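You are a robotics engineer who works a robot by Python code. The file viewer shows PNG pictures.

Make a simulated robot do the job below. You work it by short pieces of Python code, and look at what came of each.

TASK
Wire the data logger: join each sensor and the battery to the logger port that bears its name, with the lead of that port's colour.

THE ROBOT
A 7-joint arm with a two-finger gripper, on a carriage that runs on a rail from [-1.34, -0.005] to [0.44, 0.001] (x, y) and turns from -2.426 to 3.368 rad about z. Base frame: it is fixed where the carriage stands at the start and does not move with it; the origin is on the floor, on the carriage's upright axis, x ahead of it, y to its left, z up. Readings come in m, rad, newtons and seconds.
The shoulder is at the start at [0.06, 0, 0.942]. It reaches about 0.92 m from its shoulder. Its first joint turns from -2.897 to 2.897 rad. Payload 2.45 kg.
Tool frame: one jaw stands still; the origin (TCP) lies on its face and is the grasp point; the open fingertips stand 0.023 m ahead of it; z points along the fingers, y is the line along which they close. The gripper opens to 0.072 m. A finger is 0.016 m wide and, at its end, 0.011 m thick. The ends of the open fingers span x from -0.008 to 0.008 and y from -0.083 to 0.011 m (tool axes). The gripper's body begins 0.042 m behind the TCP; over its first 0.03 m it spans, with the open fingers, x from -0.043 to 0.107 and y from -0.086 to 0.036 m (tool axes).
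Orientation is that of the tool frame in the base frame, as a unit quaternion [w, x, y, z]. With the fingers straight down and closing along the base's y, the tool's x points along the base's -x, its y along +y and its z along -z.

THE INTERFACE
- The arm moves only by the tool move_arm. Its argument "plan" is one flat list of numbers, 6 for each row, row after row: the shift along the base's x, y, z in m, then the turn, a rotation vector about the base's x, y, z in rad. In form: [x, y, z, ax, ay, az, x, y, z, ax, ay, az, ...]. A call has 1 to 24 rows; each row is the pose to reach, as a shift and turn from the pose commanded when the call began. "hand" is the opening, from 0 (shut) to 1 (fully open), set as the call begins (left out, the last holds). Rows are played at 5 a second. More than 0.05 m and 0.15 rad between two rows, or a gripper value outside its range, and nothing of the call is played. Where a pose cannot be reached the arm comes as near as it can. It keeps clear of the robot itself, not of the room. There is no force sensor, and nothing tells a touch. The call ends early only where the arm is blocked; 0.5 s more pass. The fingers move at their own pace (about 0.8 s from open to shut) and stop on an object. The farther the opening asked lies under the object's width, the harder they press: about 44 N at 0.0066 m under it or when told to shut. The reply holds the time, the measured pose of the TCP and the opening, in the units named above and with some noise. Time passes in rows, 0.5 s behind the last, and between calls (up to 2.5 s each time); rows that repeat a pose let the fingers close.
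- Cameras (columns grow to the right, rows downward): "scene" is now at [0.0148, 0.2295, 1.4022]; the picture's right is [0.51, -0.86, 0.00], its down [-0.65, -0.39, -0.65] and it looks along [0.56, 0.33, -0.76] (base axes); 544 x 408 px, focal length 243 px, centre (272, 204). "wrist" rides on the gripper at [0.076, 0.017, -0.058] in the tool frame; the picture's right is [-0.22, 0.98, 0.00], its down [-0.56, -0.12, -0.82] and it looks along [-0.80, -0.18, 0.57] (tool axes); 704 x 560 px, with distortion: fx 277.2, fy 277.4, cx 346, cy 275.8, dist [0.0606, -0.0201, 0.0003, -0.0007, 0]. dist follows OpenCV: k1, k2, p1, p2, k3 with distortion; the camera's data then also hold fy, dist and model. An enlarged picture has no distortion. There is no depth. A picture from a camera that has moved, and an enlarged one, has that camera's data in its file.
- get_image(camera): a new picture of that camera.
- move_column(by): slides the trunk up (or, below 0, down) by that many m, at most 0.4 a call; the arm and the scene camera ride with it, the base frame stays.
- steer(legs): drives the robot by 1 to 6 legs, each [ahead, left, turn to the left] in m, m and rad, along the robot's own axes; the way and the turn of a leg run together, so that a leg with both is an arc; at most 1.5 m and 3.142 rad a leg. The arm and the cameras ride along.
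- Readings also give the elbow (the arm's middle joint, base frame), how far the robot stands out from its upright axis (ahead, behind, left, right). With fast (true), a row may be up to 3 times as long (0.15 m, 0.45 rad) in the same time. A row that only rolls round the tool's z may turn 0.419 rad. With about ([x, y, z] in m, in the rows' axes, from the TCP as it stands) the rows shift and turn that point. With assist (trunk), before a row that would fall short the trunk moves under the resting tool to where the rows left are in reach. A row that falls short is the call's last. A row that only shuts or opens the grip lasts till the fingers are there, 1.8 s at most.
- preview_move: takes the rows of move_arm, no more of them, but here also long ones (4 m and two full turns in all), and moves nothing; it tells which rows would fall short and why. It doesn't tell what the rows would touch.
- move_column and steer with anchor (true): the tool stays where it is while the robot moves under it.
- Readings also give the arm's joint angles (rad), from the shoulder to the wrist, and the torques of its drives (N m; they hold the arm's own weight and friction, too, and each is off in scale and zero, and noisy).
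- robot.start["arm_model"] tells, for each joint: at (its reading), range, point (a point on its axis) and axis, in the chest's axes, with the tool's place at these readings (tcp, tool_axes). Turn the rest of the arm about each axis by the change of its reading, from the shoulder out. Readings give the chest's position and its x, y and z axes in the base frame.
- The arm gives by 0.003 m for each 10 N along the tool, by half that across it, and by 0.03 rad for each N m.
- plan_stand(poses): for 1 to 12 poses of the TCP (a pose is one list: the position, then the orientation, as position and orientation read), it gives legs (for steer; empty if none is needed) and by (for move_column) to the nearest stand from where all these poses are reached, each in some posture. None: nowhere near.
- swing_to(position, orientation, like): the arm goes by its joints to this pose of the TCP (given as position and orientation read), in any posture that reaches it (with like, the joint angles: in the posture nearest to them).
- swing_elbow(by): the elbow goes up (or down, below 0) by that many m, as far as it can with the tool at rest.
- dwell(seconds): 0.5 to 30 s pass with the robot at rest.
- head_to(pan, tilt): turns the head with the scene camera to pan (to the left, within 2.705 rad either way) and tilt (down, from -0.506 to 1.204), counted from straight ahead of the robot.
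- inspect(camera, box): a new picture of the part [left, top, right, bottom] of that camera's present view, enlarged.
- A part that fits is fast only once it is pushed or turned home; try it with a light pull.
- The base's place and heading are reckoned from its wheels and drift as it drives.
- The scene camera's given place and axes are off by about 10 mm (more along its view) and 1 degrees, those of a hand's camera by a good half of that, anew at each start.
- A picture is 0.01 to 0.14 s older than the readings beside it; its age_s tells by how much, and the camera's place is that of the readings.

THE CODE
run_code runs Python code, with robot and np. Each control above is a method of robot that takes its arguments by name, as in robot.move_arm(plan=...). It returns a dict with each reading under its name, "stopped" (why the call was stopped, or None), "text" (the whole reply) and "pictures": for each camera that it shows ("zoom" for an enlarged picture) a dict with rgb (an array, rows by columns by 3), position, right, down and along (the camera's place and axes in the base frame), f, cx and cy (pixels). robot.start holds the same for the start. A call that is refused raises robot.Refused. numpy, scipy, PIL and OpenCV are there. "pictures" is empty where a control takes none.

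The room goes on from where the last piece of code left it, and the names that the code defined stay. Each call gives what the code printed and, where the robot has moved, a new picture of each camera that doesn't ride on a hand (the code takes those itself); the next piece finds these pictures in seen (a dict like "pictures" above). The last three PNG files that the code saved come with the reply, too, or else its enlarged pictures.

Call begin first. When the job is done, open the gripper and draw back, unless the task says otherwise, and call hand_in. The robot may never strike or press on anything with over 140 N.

Request:
begin()

```text
The code runs in /workdir/runs/start0.
time: 0.0
position: [0.3083, 0.299, 1.112]
orientation: [0.0, 0.0, 1.0, 0.001]
gripper_width: 0.0722
joint angles: [-0.866, 0.072, 0.012, 1.772, -0.454, 1.545, 0.424]
joint torques: [-0.37, -11.61, -0.1, -6.57, -0.09, 0.14, 0.13]
elbow: [0.1043, 0.0516, 1.3456]
trunk travel left (down, up): [-0.425, 0.165]
robot x, y, heading: [-0.002, 0.0005, -0.001]
stands out: [0.65, 1.551, 0.362, 0.218]
chest position: [0.0007, 0.0001, 0.9407]
chest axes: [[1.0, 0.0, 0.0], [0.0, 1.0, 0.0], [0.0, 0.0, 1.0]]
head pan, tilt: [0.541, 0.866]
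at 0 s; pictures: scene
```

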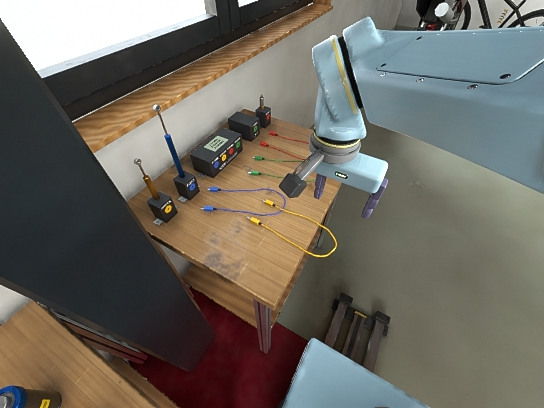

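```python
import json
print({k:v for k,v in robot.start.items() if k not in('pictures','text')})
print({k:{a:b for a,b in v.items() if a!='rgb'} for k,v in robot.start['pictures'].items()})
from PIL import Image
r=robot.inspect(camera='scene',box=[120,80,350,270])
Image.fromarray(r['pictures']['zoom']['rgb']).save('z1.png')
print(r['pictures']['zoom']['rgb'].shape)
r=robot.get_image(camera='wrist')
Image.fromarray(r['pictures']['wrist']['rgb']).save('w1.png')
print({k:{a:b for a,b in v.items() if a!='rgb'} for k,v in r['pictures'].items()})
print(r['text'])
```

```text
{'stopped': None, 'time': 0.0, 'position': [0.3083, 0.299, 1.112], 'orientation': [0.0, 0.0, 1.0, 0.001], 'gripper_width': 0.0722, 'joint angles': [-0.866, 0.072, 0.012, 1.772, -0.454, 1.545, 0.424], 'joint torques': [-0.37, -11.61, -0.1, -6.57, -0.09, 0.14, 0.13], 'elbow': [0.1043, 0.0516, 1.3456], 'trunk travel left (down, up)': [-0.425, 0.165], 'robot x, y, heading': [-0.002, 0.0005, -0.001], 'stands out': [0.65, 1.551, 0.362, 0.218], 'chest position': [0.0007, 0.0001, 0.9407], 'chest axes': [[1.0, 0.0, 0.0], [0.0, 1.0, 0.0], [0.0, 0.0, 1.0]], 'head pan, tilt': [0.541, 0.866], 'arm_model': {'at': [-0.86638, 0.07191, 0.01134, 1.77238, -0.45396, 1.54409, 0.42481], 'range': [[-2.86234, 2.86234], [-1.46608, 2.05949], [-2.56563, 2.56563], [0.03491, 2.56563], [-2.86234, 2.86234], [-2.86234, 2.86234], [-3.00197, 3.00197]], 'point': [[0.06, 0.0, -0.1684], [0.06, 0.0, 0.0], [0.0657, 0.0067, 0.1214], [0.1033, 0.0516, 0.4021], [0.1737, 0.1364, 0.4109], [0.3092, 0.2997, 0.3514], [0.3092, 0.2997, 0.2814]], 'axis': [[0.0, 0.0, -1.0], [-0.762, 0.6476, 0.0], [0.0466, 0.0548, 0.9974], [-0.7693, 0.6389, 0.0008], [0.615, 0.7408, -0.2701], [-0.3569, 0.789, -0.5001], [0.0, 0.0, -1.0]], 'slides': [False, False, False, False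, False, False, False], 'tcp': [0.3092, 0.2997, 0.1698], 'tool_axes': [[-1.0, 0.0, 0.0], [0.0, 1.0, 0.0], [0.0, 0.0, -1.0]]}}
{'scene': {'position': array([0.0148, 0.2295, 1.4022]), 'right': array([ 0.5147, -0.8574,  0.    ]), 'down': array([-0.6528, -0.3919, -0.6483]), 'along': array([ 0.5558,  0.3336, -0.7614]), 'f': 243.4, 'cx': 272.0, 'cy': 204.0, 'age_s': 0.033}, 'wrist': {'position': array([0.2335, 0.3154, 1.1687]), 'right': array([0.2174, 0.9761, 0.0012]), 'down': array([ 0.5593, -0.1256,  0.8194]), 'along': array([ 0.7999, -0.1775, -0.5733]), 'f': 277.2, 'cx': 346.0, 'cy': 275.8, 'fy': 277.4, 'dist': array([ 0.0606, -0.0201,  0.0003, -0.0007,  0.    ]), 'model': 'radial', 'age_s': 0.054}}
(408, 544, 3)
{'wrist': {'position': array([0.2335, 0.3154, 1.1687]), 'right': array([0.2174, 0.9761, 0.0012]), 'down': array([ 0.5593, -0.1256,  0.8194]), 'along': array([ 0.7999, -0.1775, -0.5733]), 'f': 277.2, 'cx': 346.0, 'cy': 275.8, 'fy': 277.4, 'dist': array([ 0.0606, -0.0201,  0.0003, -0.0007,  0.    ]), 'model': 'radial', 'age_s': 0.054}}
taken
at 0 s; pictures: z1.png, w1.png
```

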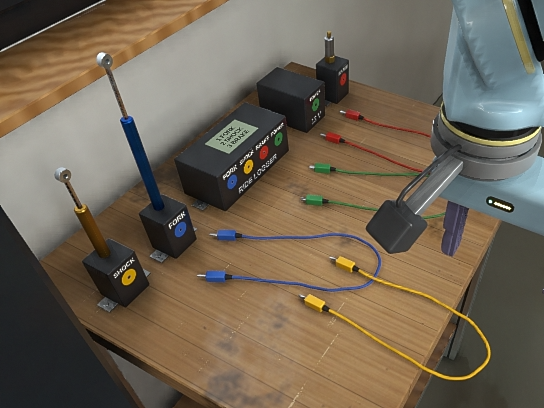

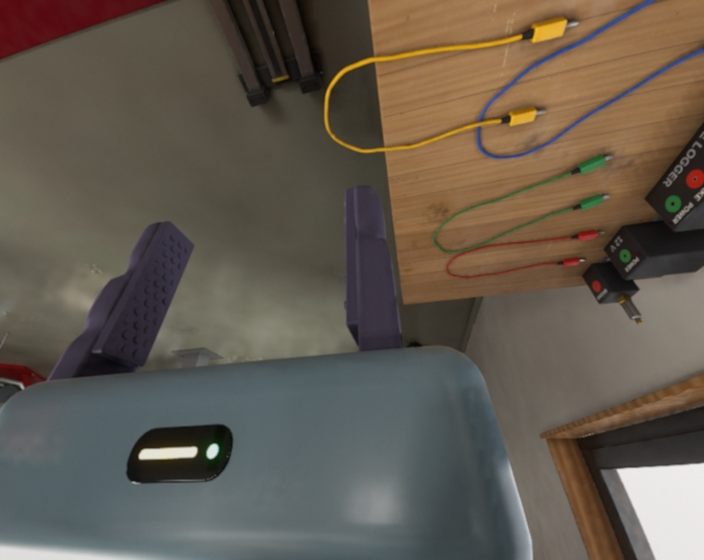

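```python
def save(p,name):
    Image.fromarray(p['rgb']).save(name)
r=robot.inspect(camera='scene',box=[185,125,265,185]); save(r['pictures']['zoom'],'z1.png')
r=robot.inspect(camera='scene',box=[140,165,230,232]); save(r['pictures']['zoom'],'z2.png')
r=robot.inspect(camera='scene',box=[222,90,302,150]); save(r['pictures']['zoom'],'z3.png')
print({k:{a:b for a,b in v.items() if a!='rgb'} for k,v in r['pictures'].items()})
```

```text
{'zoom': {'position': array([0.0148, 0.2295, 1.4022]), 'right': array([ 0.5147, -0.8574,  0.    ]), 'down': array([-0.6528, -0.3919, -0.6483]), 'along': array([ 0.5558,  0.3336, -0.7614]), 'f': 1654.9, 'cx': 340.0, 'cy': 775.2, 'age_s': 0.033}}
at 0 s; pictures: z1.png, z2.png, z3.png
```

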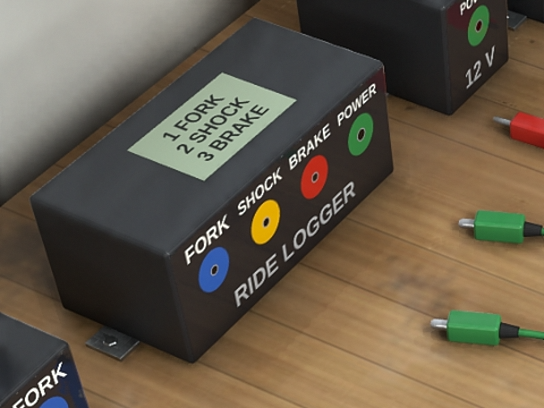

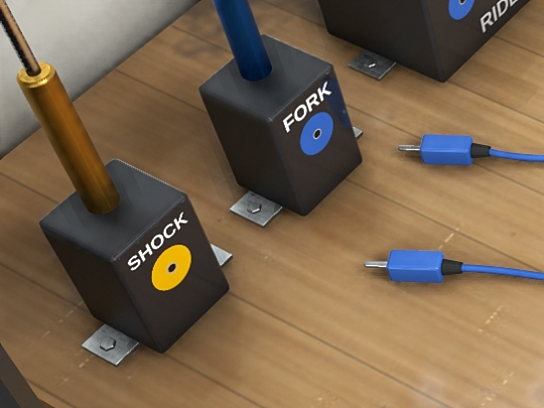

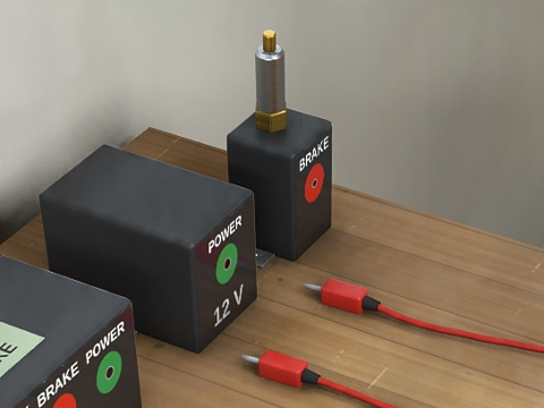

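```python
import cv2, pickle
from scipy.spatial.transform import Rotation as Rot
from scipy.optimize import least_squares
np.set_printoptions(precision=4,suppress=True,linewidth=150)
def camR(p): return np.array([p['right'],p['down'],p['along']]).T
def Kof(p): return np.array([[p['f'],0,p['cx']],[0,p.get('fy',p['f']),p['cy']],[0,0,1.]])
def ray(p,uv):
    d=p.get('dist',None)
    if d is None: d=np.zeros(5)
    n=cv2.undistortPointsIter(np.array([[uv]],float),Kof(p),np.array(d,float),None,None,(3,50,1e-9))[0,0]
    v=camR(p)@np.array([n[0],n[1],1]); return np.array(p['position'],float),v/np.linalg.norm(v)
def proj(p,X):
    X=np.atleast_2d(X).astype(float)
    c=(X-p['position'])@camR(p)
    d=p.get('dist',None)
    if d is None: d=np.zeros(5)
    return cv2.projectPoints(c,np.zeros(3),np.zeros(3),Kof(p),np.array(d,float))[0][:,0]
def tri(obs):
    A=np.zeros((3,3));b=np.zeros(3);rs=[ray(p,uv) for p,uv in obs]
    for o,v in rs:
        M=np.eye(3)-np.outer(v,v);A+=M;b+=M@o
    X=np.linalg.solve(A,b)
    return X,[float(np.linalg.norm(np.cross(X-o,v))) for o,v in rs]
def onz(p,uv,z):
    o,v=ray(p,uv);return o+v*(z-o[2])/v[2]
S0=robot.start['pictures']['scene'];W0=robot.start['pictures']['wrist']
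for n,a,b in [('y1',(254,220),(549,30)),('y2',(269,202),(522,117)),('g1',(254,173.5),(593,164)),('g2',(259,158.5),(593,202)),('r1',(265,145),(588,235)),('r2',(275,134.5),(571,262)),('pow',(231,152),(673,203)),('bat',(254,129),(626,256)),('brake',(266.5,116.5),(597,287))]:
    print(n,*tri([(S0,a),(W0,b)]))
```

```text
y1 [0.3831 0.5128 0.7749] [0.005765906630798923, 0.005765906630798866]
y2 [0.4877 0.5211 0.7537] [0.005801793407710181, 0.0058017934077102635]
g1 [0.6514 0.7025 0.6823] [0.0015437283709174114, 0.00154372837091753]
g2 [0.7062 0.7083 0.7257] [0.0030728234248104257, 0.0030728234248105085]
r1 [0.7611 0.7089 0.762 ] [0.004418166269385091, 0.004418166269385221]
r2 [0.8243 0.6951 0.7825] [0.004432115431149237, 0.004432115431149407]
pow [0.6338 0.7715 0.7981] [0.024518231523539193, 0.024518231523539134]
bat [0.8251 0.8021 0.7783] [0.009856022677645924, 0.009856022677645931]
brake [0.922  0.7892 0.7945] [0.013392343038000364, 0.013392343038000252]
at 0 s; pictures: none, as the robot has not moved
```

```python
LOG=[]
def snap(cam='wrist',name=None,box=None):
    r=robot.get_image(camera=cam) if box is None else robot.inspect(camera=cam,box=list(box))
    p=dict(r['pictures'][cam if box is None else 'zoom'])
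    p['cam']=cam;p['box']=box;p['state']=dict(ST)
    LOG.append(p);p['id']=len(LOG)-1
    if name: save(p,name)
    return p
ST={k:v for k,v in robot.start.items() if k not in('pictures','text','arm_model')}
def upd(r,show=False):
    for k,v in r.items():
        if k not in('pictures','text'): ST[k]=v
    if r.get('stopped'): print('STOPPED',r['stopped'])
    if show: print(r['text'])
    return r
upd(robot.head_to(pan=1.2,tilt=0.6),True); snap('scene','a.png')
upd(robot.head_to(pan=-0.3,tilt=0.8)); snap('scene','b.png')
upd(robot.head_to(pan=0.8,tilt=0.8));
```

```text
time: 1.4
position: [0.3084, 0.299, 1.112]
orientation: [0.0, 0.0, 1.0, 0.001]
gripper_width: 0.0722
joint angles: [-0.866, 0.072, 0.012, 1.772, -0.454, 1.545, 0.424]
joint torques: [-0.01, -11.95, 0.23, -6.86, -0.16, 0.13, 0.11]
elbow: [0.1043, 0.0516, 1.3456]
trunk travel left (down, up): [-0.425, 0.165]
robot x, y, heading: [-0.002, 0.0005, -0.001]
stands out: [0.65, 1.551, 0.362, 0.218]
chest position: [0.0007, 0.0001, 0.9407]
chest axes: [[1.0, 0.0, 0.0], [0.0, 1.0, 0.0], [0.0, 0.0, 1.0]]
head pan, tilt: [1.197, 0.6]
at 5 s; pictures: scene, a.png, b.png
```

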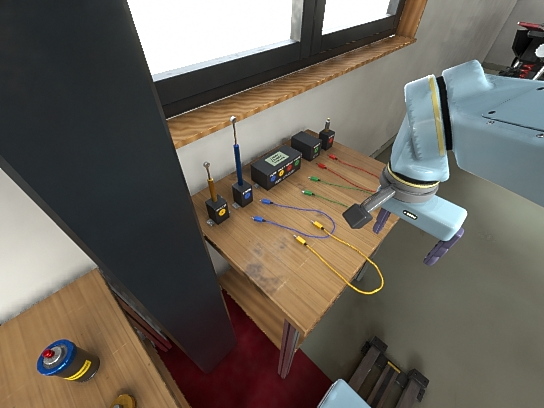

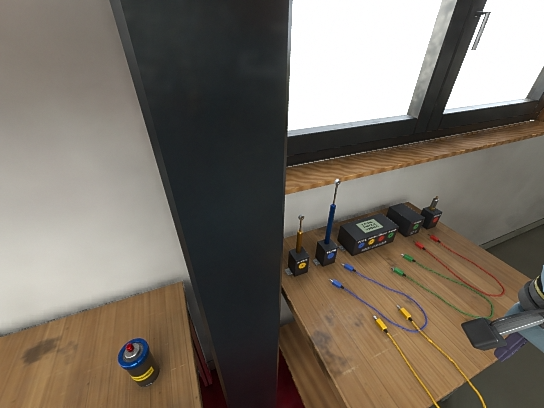

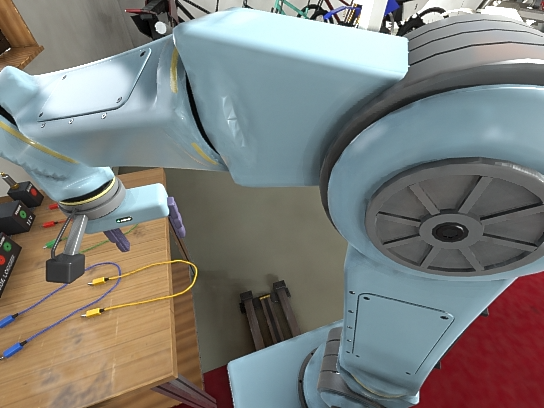

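```python
SA=snap('scene')
upd(robot.steer(legs=[[0.43,0,0]]),True)
upd(robot.head_to(pan=1.35,tilt=0.85))
SB=snap('scene'); WB=snap('wrist','w.png')
print({a:b for a,b in SB.items() if a not in('rgb','state')})
```

```text
time: 8.0
position: [0.7375, 0.3009, 1.1112]
orientation: [0.0, 0.0, 1.0, 0.001]
gripper_width: 0.0722
joint angles: [-0.866, 0.072, 0.012, 1.772, -0.454, 1.545, 0.424]
joint torques: [-0.15, -12.17, -0.06, -6.66, -0.16, 0.13, 0.14]
elbow: [0.5306, 0.0525, 1.344]
trunk travel left (down, up): [-0.425, 0.165]
robot x, y, heading: [0.4262, 0.0013, 0.001]
stands out: [0.368, 1.978, 0.362, 0.219]
chest position: [0.427, 0.0016, 0.9431]
chest axes: [[1.0, -0.0009, 0.0], [0.0009, 1.0, 0.0], [0.0, 0.0, 1.0]]
head pan, tilt: [0.799, 0.801]
{'position': array([0.387 , 0.2721, 1.4035]), 'right': array([ 0.975 , -0.2222,  0.    ]), 'down': array([-0.1672, -0.7335, -0.6588]), 'along': array([ 0.1464,  0.6424, -0.7523]), 'f': 243.4, 'cx': 272.0, 'cy': 204.0, 'age_s': 0.056, 'cam': 'scene', 'box': None, 'id': 3}
at 9 s; pictures: scene, w.png
```

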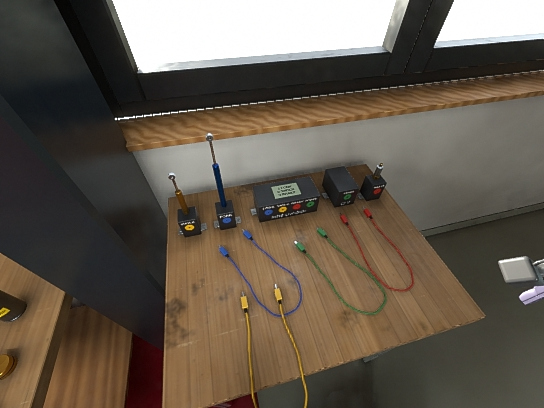

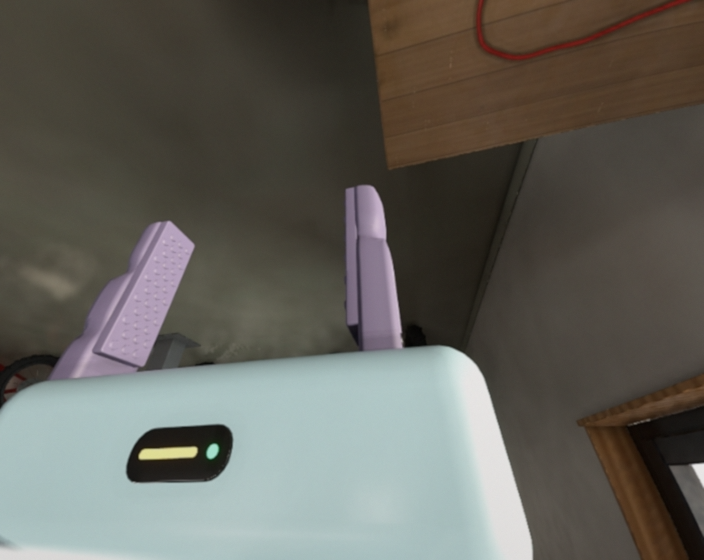

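```python
ZB=snap('scene','z1.png',[160,150,400,330])
ZB2=snap('scene','z2.png',[170,170,290,260])
ZB3=snap('scene','z3.png',[280,160,400,250])
print(ZB['f'],ZB['cx'],ZB['cy'])
for n,a,b in [('shock',(189.5,227),(167,208.5)),('fork',(227,219),(192.5,187)),('Lfork',(269,212),(216.5,164.5)),('Lpow',(311,204),(238,144.8)),('bat',(348,197),(255.3,128.8)),('brake',(377,190),(268.2,117)),('y1',(245,303),(254,220)),('y2',(278.5,295),(269,202)),('b1',(224,251),(207,209)),('b2',(248,235),(214,190)),('r2',(368,214),(272.5,133.6)),('corner',(485,317),(0,0))][:-1]:
    print(n,*tri([(SB,a),(S0,b)]))
```

```text
551.6 253.9 122.4
shock [0.2474 0.7271 0.841 ] [0.00570261360673597, 0.0057026136067361115]
fork [0.3551 0.7305 0.8384] [0.0027466936461740155, 0.0027466936461740536]
Lfork [0.4811 0.7326 0.8377] [0.0050924550705416785, 0.005092455070541853]
Lpow [0.6167 0.7383 0.8342] [0.0055325609451468884, 0.005532560945146836]
bat [0.7422 0.7412 0.8341] [0.006140196596929316, 0.006140196596929312]
brake [0.8458 0.7442 0.8367] [0.00393354685817773, 0.0039335468581776795]
y1 [0.3682 0.4975 0.8031] [0.007981251795015304, 0.007981251795015316]
y2 [0.4521 0.4963 0.8054] [0.00685879908328073, 0.006858799083280889]
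b1 [0.3317 0.6569 0.7941] [0.00643039802952058, 0.0064303980295208184]
b2 [0.4075 0.6925 0.7962] [0.004816050374459222, 0.0048160503744592055]
r2 [0.795  0.6881 0.7989] [0.0075844503993293825, 0.007584450399329417]
at 9 s; pictures: z1.png, z2.png, z3.png
```

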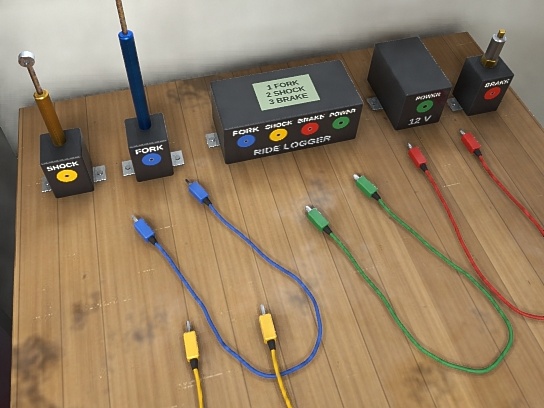

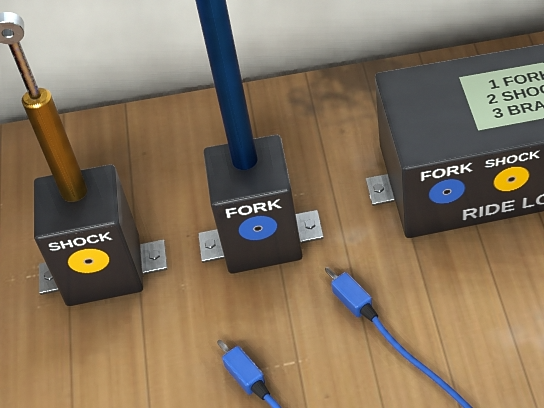

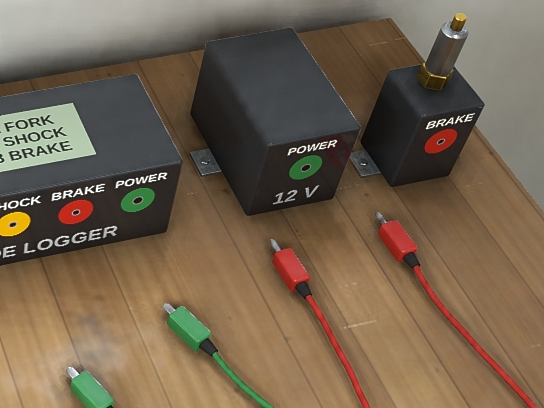

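```python
def Rt(tilt=0,yaw=0,roll=0):
    t=np.radians(tilt)
    R=np.array([[0,-np.cos(t),-np.sin(t)],[-1,0,0],[0,np.sin(t),-np.cos(t)]]).T
    return Rot.from_euler('z',yaw,degrees=True).as_matrix()@Rot.from_euler('y',roll,degrees=True).as_matrix()@R
def q_of(R):
    q=Rot.from_matrix(R).as_quat(); return [float(q[3]),float(q[0]),float(q[1]),float(q[2])]
def R_of(q): return Rot.from_quat([q[1],q[2],q[3],q[0]]).as_matrix()
for tilt in (0,10,15,20,25):
    poses=[[x,0.72,0.852]+q_of(Rt(tilt)) for x in (0.24,0.48,0.62,0.74,0.84)]+[[0.79,0.68,0.815]+q_of(Rt(tilt,15)),[0.36,0.49,0.815]+q_of(Rt(tilt))]
    try:
        r=robot.plan_stand(poses=poses); print(tilt,r['text'])
    except Exception as e: print(tilt,e)
```

```text
0 legs: None
by: None
10 legs: None
by: None
15 legs: None
by: None
20 legs: None
by: None
25 legs: None
by: None
at 9 s; pictures: scene
```

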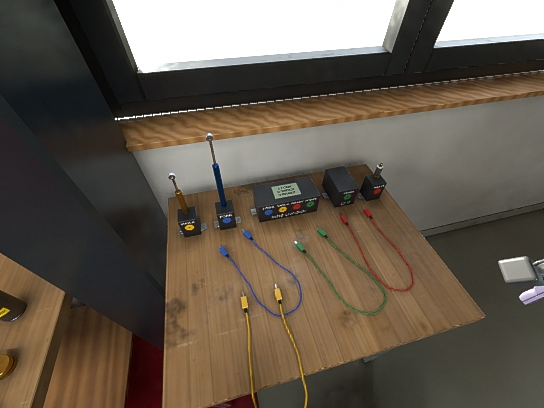

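```python
AM=robot.start['arm_model']
A0=np.array(AM['at']);AP=np.array(AM['point']);AX=np.array(AM['axis']);AX/=np.linalg.norm(AX,axis=1)[:,None];RNG=np.array(AM['range'])
def fk(q,all=False):
    R=np.eye(3);t=np.zeros(3);pts=[];axs=[]
    for i in range(7):
        pts.append(R@AP[i]+t);axs.append(R@AX[i])
        Ri=Rot.from_rotvec(AX[i]*(q[i]-A0[i])).as_matrix()
        t=t+R@(AP[i]-Ri@AP[i]);R=R@Ri
    p=R@np.array(AM['tcp'])+t;Rr=R@np.array(AM['tool_axes']).T
    return (p,Rr,np.array(pts),np.array(axs)) if all else (p,Rr)
def ik(p,R,chest,head,q0):
    Rz=Rot.from_euler('z',head).as_matrix()
    pl=Rz.T@(np.array(p)-chest);Rl=Rz.T@R
    def f(q):
        a,b=fk(q);return np.r_[a-pl,0.2*Rot.from_matrix(b@Rl.T).as_rotvec(),1e-4*(q-q0)]
    s=least_squares(f,np.clip(q0,RNG[:,0]+1e-3,RNG[:,1]-1e-3),bounds=(RNG[:,0],RNG[:,1]))
    return s.x,np.linalg.norm(s.fun[:6])
print(fk(np.zeros(7),True))
for tilt in (0,15,25):
  for x in (0.24,0.48,0.62,0.74,0.84):
    r=robot.plan_stand(poses=[[x,0.72,0.852]+q_of(Rt(tilt))])
    q,e=ik([x,0.72,0.852],Rt(tilt),np.array([0.44,0,0.98]),1.2,np.array([0,0.8,0,1,0,1,0.]))
    print(tilt,x,r['text'].replace('\n',' '),q,round(e,4))
```

```text
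(array([0.06  , 0.    , 0.9116]), array([[ 1., -0.,  0.],
       [ 0.,  1., -0.],
       [-0.,  0.,  1.]]), array([[ 0.06  ,  0.    , -0.1684],
       [ 0.06  ,  0.    ,  0.    ],
       [ 0.0601, -0.    ,  0.1217],
       [ 0.0983, -0.    ,  0.4059],
       [ 0.0601,  0.    ,  0.5096],
       [ 0.06  ,  0.    ,  0.73  ],
       [ 0.06  ,  0.    ,  0.8   ]]), array([[ 0.    ,  0.    , -1.    ],
       [ 0.    ,  1.    ,  0.    ],
       [ 0.0001, -0.    ,  1.    ],
       [-0.    ,  1.    , -0.    ],
       [ 0.    , -0.    ,  1.    ],
       [-0.    ,  0.866 ,  0.5001],
       [ 0.    , -0.    ,  1.    ]]))
0 0.24 legs: [[-0.15, -0.0007, 0.0], [0.0, 0.0, 0.524]] by: 0.1 [-0.7084  1.1368 -0.0441  0.8072 -0.3624  1.4183 -0.1019] 0.0
0 0.48 legs: [[0.0, 0.0, 0.524]] by: 0.0 [-0.3382  1.0124  0.0108  1.0823 -0.3504  1.2307 -0.3614] 0.0
0 0.62 legs: [[0.0, 0.0, 1.047]] by: 0.0 [-0.1375  1.0705 -0.0018  0.9535 -0.3677  1.3177 -0.6043] 0.0
0 0.74 legs: None by: None [ 0.0071  1.2409 -0.075   0.577  -0.3944  1.5801 -0.8874] 0.0
0 0.84 legs: None by: None [ 0.1175  1.4108 -0.3201  0.2116 -0.2181  1.7444 -1.0917] 0.0237
15 0.24 legs: [[-0.1542, -0.0007, 0.0], [0.0, 0.0, 0.524]] by: 0.0 [-0.749   0.9967 -0.069   1.1399 -0.277   0.8852  0.1434] 0.0
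15 0.48 legs: [[0.0, 0.0, 0.524]] by: 0.0 [-0.3162  0.9005  0.0444  1.3537 -0.2336  0.7276 -0.1865] 0.0
15 0.62 legs: [[0.0, 0.0, 0.262]] by: 0.0 [-0.0599  0.9497  0.1142  1.2489 -0.2526  0.8054 -0.4366] 0.0
15 0.74 legs: [[0.0, 0.0, 0.524]] by: 0.1 [ 0.0987  1.061   0.107   0.9995 -0.2433  0.9861 -0.7019] 0.0
15 0.84 legs: None by: None [ 0.1842  1.2733  0.0218  0.5225 -0.245   1.3267 -0.9658] 0.0
25 0.24 legs: [[-0.1542, -0.0007, 0.0], [0.0, 0.0, 0.524]] by: 0.0 [-0.8214  0.946  -0.1659  1.3031 -0.1951  0.5697  0.2744] 0.0
25 0.48 legs: [[0.0, 0.0, 0.524]] by: 0.0 [-0.3124  0.8534  0.0446  1.5011 -0.1556  0.407  -0.0938] 0.0
25 0.62 legs: [[0.0, 0.0, 0.262]] by: 0.0 [-0.0035  0.9034  0.1807  1.4029 -0.1791  0.489  -0.3638] 0.0
25 0.74 legs: [[0.0, 0.0, 0.262]] by: 0.0 [ 0.1874  1.0064  0.2342  1.1792 -0.1797  0.6667 -0.6362] 0.0
25 0.84 legs: None by: None [ 0.2724  1.1565  0.198   0.8314 -0.1635  0.9287 -0.8883] 0.0
at 9 s; pictures: scene
```

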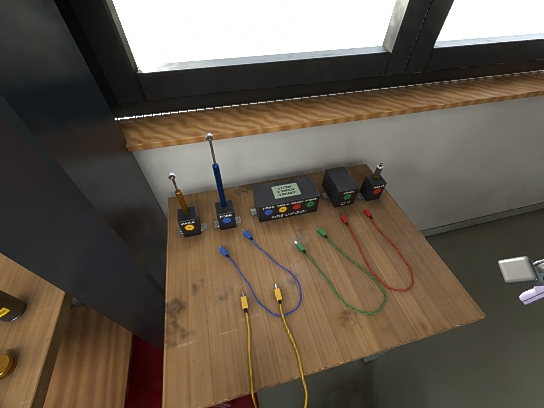

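```python
upd(robot.steer(legs=[[0.011,0,0],[0,0,1.05]],anchor=True),True)
upd(robot.head_to(pan=0.0,tilt=0.7))
```

```text
time: 18.7
position: [0.7343, 0.3019, 1.1128]
orientation: [-0.001, -0.003, 1.0, -0.002]
gripper_width: 0.0722
joint angles: [-0.215, 0.017, -0.527, 1.84, -0.442, 1.536, 0.283]
joint torques: [0.09, -8.39, -0.12, -6.58, -0.15, 0.13, 0.1]
elbow: [0.4967, 0.0848, 1.3469]
trunk travel left (down, up): [-0.425, 0.165]
robot x, y, heading: [0.4353, 0.0005, 1.045]
stands out: [0.474, 1.095, 1.784, 0.245]
chest position: [0.4357, 0.0008, 0.9417]
chest axes: [[0.4947, 0.869, 0.0], [-0.869, 0.4947, 0.0], [0.0, 0.0, 1.0]]
head pan, tilt: [1.347, 0.852]
at 21 s; pictures: scene
```

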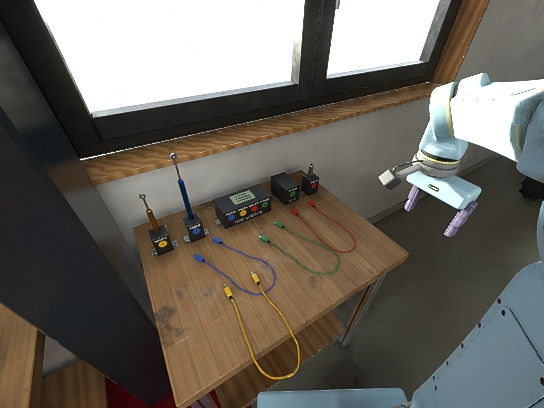

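```python
def pose(): return np.array(ST['position'],float),R_of(ST['orientation'])
CMD=list(pose())
def sync():
    CMD[0],CMD[1]=pose()
def rows_to(wps,step=0.03,astep=0.12):
    p0,R0=CMD; rows=[];pa,Ra=p0,R0
    for p,R in wps:
        p=np.array(p,float);R=Ra if R is None else R
        rv=Rot.from_matrix(R@Ra.T).as_rotvec()
        n=max(1,int(np.ceil(np.linalg.norm(p-pa)/step-1e-9)),int(np.ceil(np.linalg.norm(rv)/astep-1e-9)))
        for i in range(1,n+1):
            rows.append((pa+(p-pa)*i/n,Rot.from_rotvec(rv*i/n).as_matrix()@Ra))
        pa,Ra=p,R
    return rows
def flat(rows):
    out=[]
    for p,R in rows: out+=list(p-CMD[0])+list(Rot.from_matrix(R@CMD[1].T).as_rotvec())
    return [float(x) for x in out]
def go(wps,step=0.03,astep=0.12,hand=None,hold=1,verbose=True):
    rows=rows_to(wps,step,astep);rows+= [rows[-1]]*hold
    while rows:
        ch,rows=rows[:24],rows[24:]
        kw={} if hand is None else {'hand':float(hand)}
        r=upd(robot.move_arm(plan=flat(ch),**kw))
        CMD[0],CMD[1]=ch[-1]
        if r.get('stopped'):
            print(r['text']); sync(); break
    p,R=pose()
    if verbose: print('at',p,'err mm',np.round((p-CMD[0])*1e3,1),'rot deg',np.round(np.degrees(Rot.from_matrix(R@CMD[1].T).as_rotvec()),2),'w',ST['gripper_width'],'q',ST['joint angles'])
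    return r
def prev(wps):
    rows=[(np.array(p,float),R) for p,R in wps]
    return robot.preview_move(plan=flat(rows))['text']
for tilt in (15,20,25):
  for x in (0.24,0.62,0.74,0.84):
    print(tilt,x,prev([([0.6,0.5,1.0],Rt(tilt)),([x,0.62,0.9],Rt(tilt)),([x,0.72,0.852],Rt(tilt))]))
```

```text
15 0.24 every row is in reach
15 0.62 every row is in reach
15 0.74 every row is in reach
15 0.84 every row is in reach
20 0.24 every row is in reach
20 0.62 every row is in reach
20 0.74 every row is in reach
20 0.84 every row is in reach
25 0.24 every row is in reach
25 0.62 every row is in reach
25 0.74 every row is in reach
25 0.84 every row is in reach
at 21 s; pictures: scene
```

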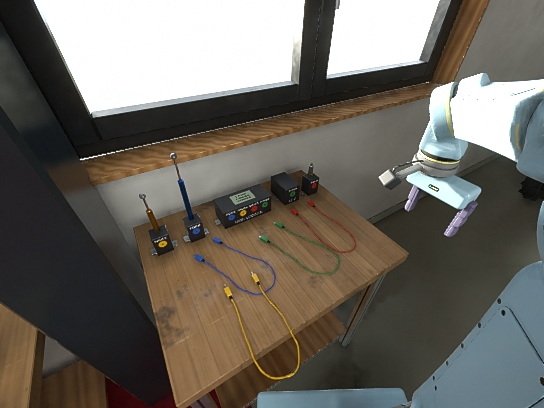

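```python
go([([0.58,0.48,1.02],Rt(0))])
go([([0.55,0.55,0.95],Rt(0))])
p=snap('wrist','w.png')
```

```text
at [0.5809 0.4814 1.0208] err mm [0.9 1.4 0.8] rot deg [-0.08  0.24  0.08] w 0.0722 q [-0.389, 0.262, -0.164, 1.819, -0.298, 1.258, -0.661]
at [0.5509 0.5515 0.9494] err mm [ 0.9  1.5 -0.6] rot deg [ 0.   -0.16 -0.  ] w 0.0722 q [-0.443, 0.471, -0.129, 1.719, -0.232, 1.119, -0.532]
at 25 s; pictures: scene, w.png
```

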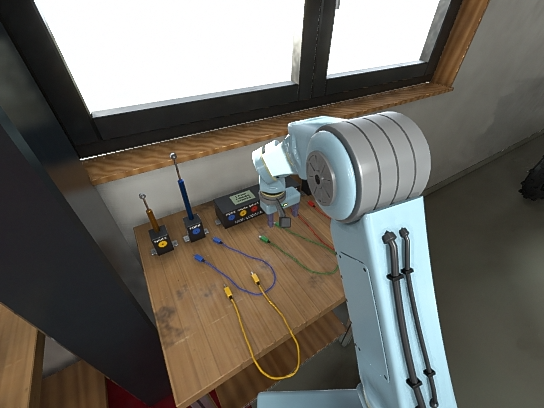

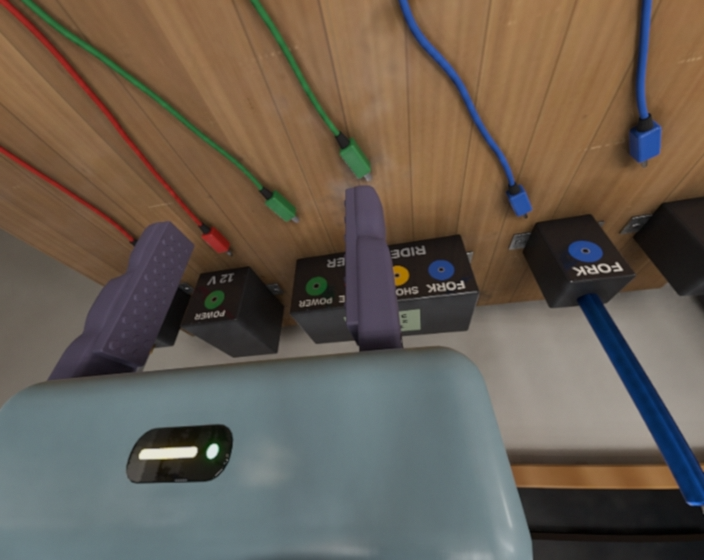

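```python
def fkbase():
    C=np.array(ST['chest axes']).T;c=np.array(ST['chest position'])
    a,b=fk(np.array(ST['joint angles']));return C@a+c,C@b
for i in range(5):
    r=upd(robot.dwell(seconds=0.5)); p=snap('wrist')
    P,R=pose()
    print(r['position'],r['orientation'],r['joint angles'],r['chest position'],r['joint torques'],'\n   cam',p['position'],p['along'],R.T@(p['position']-P),R.T@p['along'],R.T@p['right'],fkbase()[0])
z=snap('wrist','z1.png',[380,220,500,316]); print({a:b for a,b in z.items() if a not in('rgb','state')},z['rgb'].shape)
z=snap('wrist','z2.png',[300,110,420,206])
```

```text
[0.5511, 0.5513, 0.9498] [0.002, -0.707, 0.707, -0.001] [-0.443, 0.469, -0.129, 1.719, -0.232, 1.119, -0.532] [0.4357, 0.0008, 0.9417] [-0.25, -20.46, -0.5, -5.88, -0.12, 0.02, 0.14] 
   cam [0.5336 0.4743 1.0078] [ 0.1795  0.8002 -0.5723] [ 0.0769  0.0173 -0.0582] [-0.7994 -0.1771  0.5742] [-0.2188  0.9757 -0.0036] [0.5495 0.55   0.9499]
[0.5511, 0.5512, 0.9498] [0.002, -0.707, 0.707, -0.001] [-0.443, 0.469, -0.129, 1.719, -0.232, 1.119, -0.532] [0.4357, 0.0008, 0.9417] [-0.47, -19.95, -0.84, -6.05, -0.2, 0.04, 0.15] 
   cam [0.5336 0.4743 1.0079] [ 0.1795  0.8002 -0.5723] [ 0.0768  0.0173 -0.0583] [-0.7994 -0.1771  0.5742] [-0.2188  0.9758 -0.0036] [0.5495 0.55   0.9499]
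[0.5511, 0.5512, 0.9498] [0.002, -0.707, 0.707, -0.001] [-0.443, 0.469, -0.129, 1.719, -0.232, 1.119, -0.532] [0.4357, 0.0008, 0.9417] [-0.06, -19.82, -0.86, -6.04, -0.21, 0.02, 0.14] 
   cam [0.5336 0.4743 1.0079] [ 0.1795  0.8002 -0.5723] [ 0.0768  0.0173 -0.0583] [-0.7994 -0.1771  0.5742] [-0.2188  0.9758 -0.0036] [0.5495 0.55   0.9499]
[0.5512, 0.5512, 0.9498] [0.002, -0.707, 0.707, -0.001] [-0.443, 0.469, -0.129, 1.719, -0.232, 1.119, -0.532] [0.4357, 0.0008, 0.9417] [-0.5, -20.02, -0.79, -6.08, -0.18, 0.0, 0.1] 
   cam [0.5337 0.4743 1.0078] [ 0.1795  0.8002 -0.5724] [ 0.0768  0.0173 -0.0582] [-0.7994 -0.1771  0.5743] [-0.2188  0.9758 -0.0036] [0.5495 0.55   0.9499]
[0.5511, 0.5512, 0.9498] [0.002, -0.707, 0.707, -0.001] [-0.443, 0.469, -0.129, 1.719, -0.232, 1.119, -0.532] [0.4357, 0.0008, 0.9417] [-0.1, -20.07, -0.39, -5.95, -0.2, 0.06, 0.1] 
   cam [0.5336 0.4743 1.0078] [ 0.1795  0.8002 -0.5724] [ 0.0768  0.0173 -0.0582] [-0.7994 -0.1771  0.5743] [-0.2188  0.9758 -0.0036] [0.5495 0.55   0.9499]
{'position': array([0.5336, 0.4743, 1.0078]), 'right': array([-0.9758,  0.2188, -0.0002]), 'down': array([0.1251, 0.5585, 0.82  ]), 'along': array([ 0.1795,  0.8002, -0.5724]), 'f': 1632.6, 'cx': -194.7, 'cy': 327.3, 'age_s': 0.051, 'cam': 'wrist', 'box': [380, 220, 500, 316], 'id': 14} (563, 704, 3)
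at 28 s; pictures: scene, z1.png, z2.png
```

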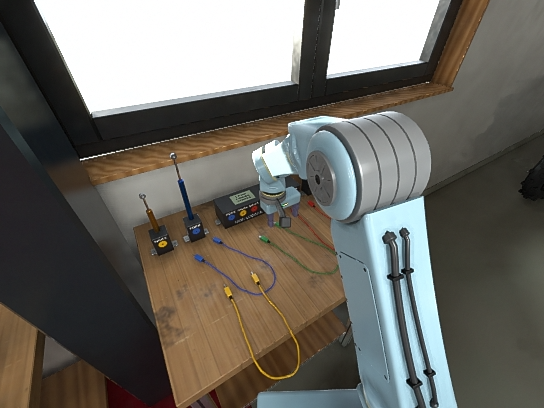

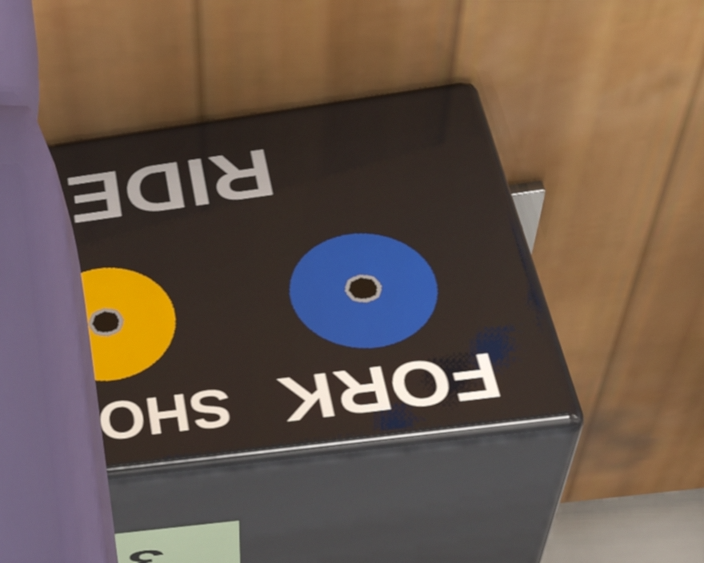

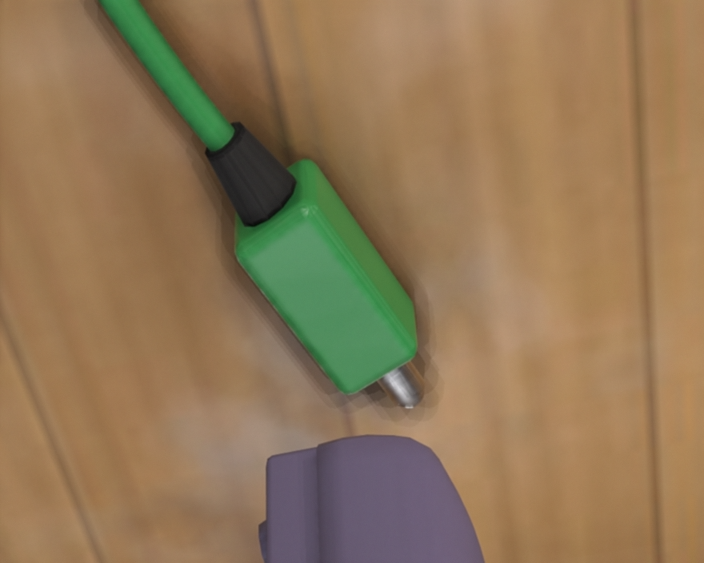

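```python
from scipy import ndimage as ndi
SOCK={'shock':[0.247,0.727,0.84],'fork':[0.355,0.73,0.838],'Lfork':[0.481,0.733,0.837],'Lshock':[0.526,0.735,0.837],'Lbrake':[0.571,0.736,0.836],'Lpow':[0.617,0.738,0.835],'bat':[0.742,0.741,0.834],'brake':[0.846,0.744,0.836]}
SOCK={k:np.array(v) for k,v in SOCK.items()}
COL={'shock':'y','fork':'b','Lfork':'b','Lshock':'y','Lbrake':'r','Lpow':'g','bat':'g','brake':'r'}
def cscore(rgb,c):
    r,g,b=[rgb[...,i].astype(float) for i in range(3)]
    s=r+g+b+30
    if c=='b': return (b-np.maximum(r,g*0.9))/s
    if c=='g': return (g-np.maximum(r,b))/s
    if c=='r': return (r-1.3*np.maximum(g,b))/s
    if c=='y': return (np.minimum(r,g*1.3)-2.2*b)/s
def zoom_at(p,X,size=0.06,cam='wrist',name=None,minw=None):
    H,W=p['rgb'].shape[:2]
    c=(np.array(X)-p['position'])@camR(p)
    if c[2]<0.02: return None
    u,v=proj(p,X)[0]
    if abs(c[0]/c[2])>1.4 or abs(c[1]/c[2])>1.1: return None
    w=max(W/6,size*p['f']/c[2]) if minw is None else max(minw,size*p['f']/c[2]); w=min(w,W); h=w*H/W
    if not(5<u<W-5 and 5<v<H-5): return None
    l=np.clip(u-w/2,0,W-w);t=np.clip(v-h/2,0,H-h)
    return snap(cam,name,[float(l),float(t),float(l+w),float(t+h)])
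def rectify(z,X,half=0.035,res=0.0002,ex=(1,0,0),ez=(0,0,1)):
    n=int(2*half/res);g=(np.arange(n)-(n-1)/2)*res
    P=np.array(X)+g[None,:,None]*np.array(ex)-g[:,None,None]*np.array(ez)
    uv=proj(z,P.reshape(-1,3)).reshape(n,n,2).astype(np.float32)
    return cv2.remap(z['rgb'],uv[...,0],uv[...,1],cv2.INTER_LINEAR),P
W1=snap('wrist')
for n,a,b in [('fork',(227,219),(585,250)),('Lfork',(269,212),(441,270)),('Lpow',(311,204),(316,286)),('bat',(348,197),(214,300))]:
    print(n,*tri([(SB,a),(W1,b)]))
ims=[]
for k in SOCK:
    z=zoom_at(W1,SOCK[k])
    ims.append(rectify(z,SOCK[k])[0] if z is not None else np.zeros((350,350,3),np.uint8))
Image.fromarray(np.vstack([np.hstack(ims[:4]),np.hstack(ims[4:])])).save('m.png')
```

```text
fork [0.3546 0.7333 0.8292] [0.0009558260727107455, 0.0009558260727109805]
Lfork [0.4847 0.7365 0.827 ] [0.002071427723333331, 0.002071427723333154]
Lpow [0.6229 0.7344 0.8303] [0.005087374540825502, 0.005087374540825621]
bat [0.7357 0.7163 0.8488] [0.0064606088549573806, 0.006460608854957247]
at 28 s; pictures: m.png
```

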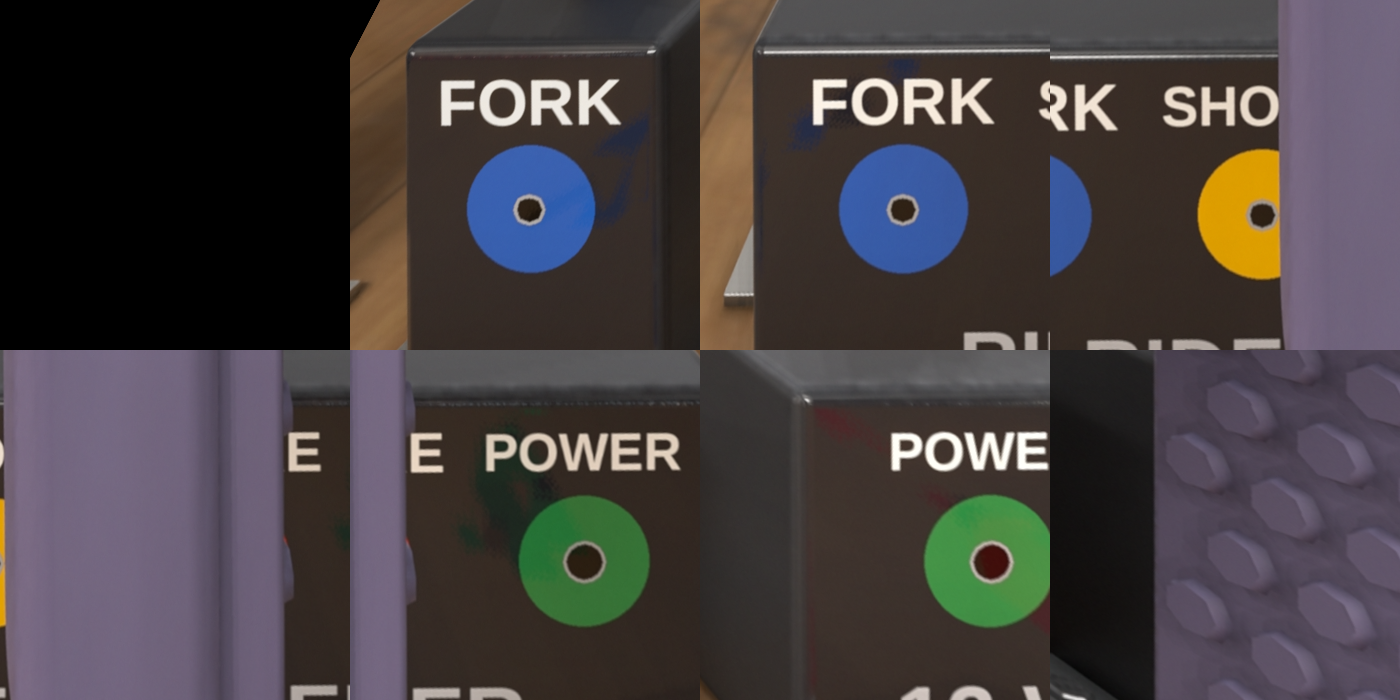

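```python
SC=seen['scene']
print('pillar',onz(S0,(213,333),0),onz(S0,(190,372),0),onz(SA,(237,338),0),onz(SA,(207,373),0))
print('table',onz(SC,(178,406),0.785),onz(SC,(409,254),0.785),onz(SC,(132,224),0.785),onz(SC,(322,173),0.785))
print('rod fork',tri([(SB,(209.5,137)),(S0,(157.5,107))]),'rod shock',tri([(SB,(171.5,177)),(S0,(138,162))]),'brake',tri([(SB,(381,164.5)),(S0,(261.5,96))]))
z=snap('scene','z1.png',[0,100,272,408])
```

```text
pillar [0.1227 0.653  0.    ] [-0.0643  0.6377  0.    ] [0.14   0.6543 0.    ] [-0.0593  0.6345  0.    ]
table [0.1851 0.3185 0.785 ] [0.9283 0.3391 0.785 ] [0.1628 0.9337 0.785 ] [0.9869 0.8595 0.785 ]
rod fork (array([0.3556, 0.7575, 1.1005]), [0.0037791552541450806, 0.0037791552541451444]) rod shock (array([0.2472, 0.7532, 1.0079]), [0.003889538498581431, 0.0038895384985817285]) brake (array([0.8462, 0.775 , 0.9206]), [0.005358439165311198, 0.005358439165311765])
at 28 s; pictures: z1.png
```

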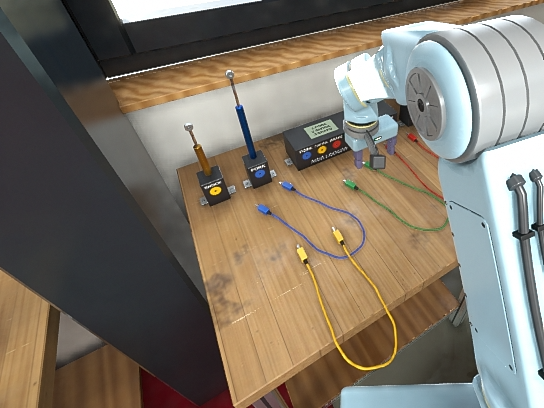

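```python
def detect(z,X,c,half=0.035):
    im,P=rectify(z,X,half=half)
    s=cscore(cv2.GaussianBlur(im,(0,0),0.8),c)
    th={'b':0.12,'g':0.08,'r':0.15,'y':0.2}[c]
    br=im.max(2)
    m=(s>th)&(br>55)
    m=ndi.binary_opening(m,iterations=2)
    lab,n=ndi.label(m)
    best=None
    for i in range(1,n+1):
        a=(lab==i)
        if a.sum()<4000: continue
        lev=np.median(s[a])
        f=ndi.binary_fill_holes(a);hole=f&~a
        if hole.sum()<200: continue
        hl,hn=ndi.label(hole);sz=ndi.sum(hole,hl,range(1,hn+1));h=hl==(np.argmax(sz)+1)
        hy,hx=ndi.center_of_mass(h)
        # radial outer edge
        ang=np.linspace(0,2*np.pi,120,endpoint=False);rr=np.arange(45,85,0.25)
        xs=hx+np.cos(ang)[:,None]*rr;ys=hy+np.sin(ang)[:,None]*rr
        ch={'b':2,'g':1,'r':0,'y':0}[c]
        prof=ndi.map_coordinates(im[...,ch].astype(float),[ys,xs],order=1)
        g=ndi.gaussian_filter1d(prof,4,axis=1,order=1);j=g.argmin(1)
        ex,ey=xs[np.arange(120),j],ys[np.arange(120),j]
        def res(v):
            dx,dy=ex-v[0],ey-v[1];t=np.arctan2(dy,dx);return np.hypot(dx,dy)-(v[2]+v[3]*np.cos(2*t)+v[4]*np.sin(2*t))
        so=least_squares(res,[hx,hy,65,0,0],loss='cauchy',f_scale=0.5)
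        inl=(np.abs(so.fun)<1).mean()
        d=np.hypot(so.x[0]-hx,so.x[1]-hy)
        if inl<0.75 or d>3: continue
        cx,cy=so.x[:2]
        Pw=np.array([ndi.map_coordinates(P[...,k],[[cy],[cx]],order=1)[0] for k in range(3)])
        cand=dict(P=Pw,r=so.x[2]*0.2,inl=inl,d=d*0.2,hr=np.sqrt(h.sum()/np.pi)*0.2,ell=so.x[3:]*0.2)
        if best is None or np.linalg.norm(Pw-X)<np.linalg.norm(best['P']-X): best=cand
    return best
OBS=[]
def survey(keys=None,verbose=False):
    w=snap('wrist');out=[]
    for k in (keys or SOCK):
        if np.linalg.norm(SOCK[k]-w['position'])>0.42: continue
        z=zoom_at(w,SOCK[k],size=0.075)
        if z is None: continue
        d=detect(z,SOCK[k],COL[k])
        if d is None: continue
        c=(d['P']-z['position'])@camR(z)
        OBS.append(dict(k=k,c=c/np.linalg.norm(c),dist=np.linalg.norm(c),pos=np.array(z['position']),R=camR(z),id=z['id'],wid=w['id'],r=d['r']))
        out.append(k)
        if verbose: print(k,d)
    print('seen',out)
    return w
survey(verbose=True)
for P,R in [([0.56,0.62,0.90],Rt(0)),([0.60,0.62,0.88],Rt(15)),([0.50,0.62,0.88],Rt(15,-15)),([0.46,0.60,0.92],Rt(0,15)),([0.38,0.62,0.88],Rt(15)),([0.33,0.62,0.90],Rt(0,20)),([0.27,0.62,0.88],Rt(15)),([0.29,0.56,0.93],Rt(0,-10))]:
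    go([(P,R)]);upd(robot.dwell(seconds=0.5));w=survey()
save(w,'w.png')
```

```text
fork {'P': array([0.3562, 0.73  , 0.8312]), 'r': np.float64(12.784915687097753), 'inl': np.float64(1.0), 'd': np.float64(0.3954731196832529), 'hr': np.float64(3.1675112647807717), 'ell': array([ 0.017 , -0.0239])}
Lfork {'P': array([0.4867, 0.733 , 0.8302]), 'r': np.float64(12.890706084507123), 'inl': np.float64(1.0), 'd': np.float64(0.23190779404486733), 'hr': np.float64(3.2193430842555792), 'ell': array([-0.0048, -0.0273])}
Lpow {'P': array([0.6289, 0.738 , 0.8278]), 'r': np.float64(13.072530295858625), 'inl': np.float64(1.0), 'd': np.float64(0.23839889095797326), 'hr': np.float64(4.305620486218447), 'ell': array([-0.015 , -0.0203])}
bat {'P': array([0.765 , 0.741 , 0.8268]), 'r': np.float64(13.178513165628715), 'inl': np.float64(0.85), 'd': np.float64(0.38356590005836155), 'hr': np.float64(4.396336689686058), 'ell': array([-0.0233, -0.0128])}
seen ['fork', 'Lfork', 'Lpow', 'bat']
at [0.5624 0.6199 0.8992] err mm [ 2.4 -0.1 -0.8] rot deg [-0.08 -0.08 -0.  ] w 0.0722 q [-0.44, 0.688, -0.141, 1.492, -0.202, 1.138, -0.557]
seen ['Lfork', 'Lshock', 'Lpow']
at [0.6008 0.6207 0.8798] err mm [ 0.8  0.7 -0.2] rot deg [-0.22  0.19 -0.22] w 0.0722 q [-0.307, 0.637, -0.063, 1.676, 0.014, 0.681, -0.572]
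seen ['Lfork', 'Lshock', 'Lbrake', 'bat']
at [0.501  0.6204 0.8796] err mm [ 1.   0.4 -0.4] rot deg [-0.06  0.19 -0.06] w 0.0722 q [-0.644, 0.621, -0.25, 1.733, 0.021, 0.641, -0.108]
seen ['Lfork', 'Lbrake', 'Lpow']
at [0.4623 0.6009 0.9196] err mm [ 2.3  0.9 -0.4] rot deg [-0.18  0.14 -0.05] w 0.0722 q [-0.588, 0.6, -0.093, 1.587, -0.241, 1.124, -0.607]
seen ['fork', 'Lfork', 'Lshock', 'Lbrake']
at [0.3815 0.6203 0.8776] err mm [ 1.5  0.3 -2.4] rot deg [ 0.11 -0.16 -0.02] w 0.0722 q [-0.801, 0.623, -0.171, 1.721, -0.054, 0.634, -0.089]
seen ['shock', 'Lfork', 'Lshock']
at [0.3311 0.6208 0.8983] err mm [ 1.1  0.8 -1.7] rot deg [0.04 0.25 0.11] w 0.0722 q [-0.784, 0.702, -0.054, 1.454, -0.267, 1.155, -0.466]
seen ['shock', 'fork', 'Lfork']
at [0.2708 0.6192 0.8795] err mm [ 0.8 -0.8 -0.5] rot deg [ 0.37 -0.07 -0.09] w 0.0722 q [-1.025, 0.684, -0.223, 1.602, -0.098, 0.716, 0.103]
seen ['fork']
at [0.2901 0.5589 0.9277] err mm [ 0.1 -1.1 -2.3] rot deg [0.1  0.24 0.02] w 0.0722 q [-1.009, 0.572, -0.23, 1.627, -0.148, 1.124, 0.075]
seen ['shock', 'fork', 'Lfork']
at 42 s; pictures: scene, w.png
```

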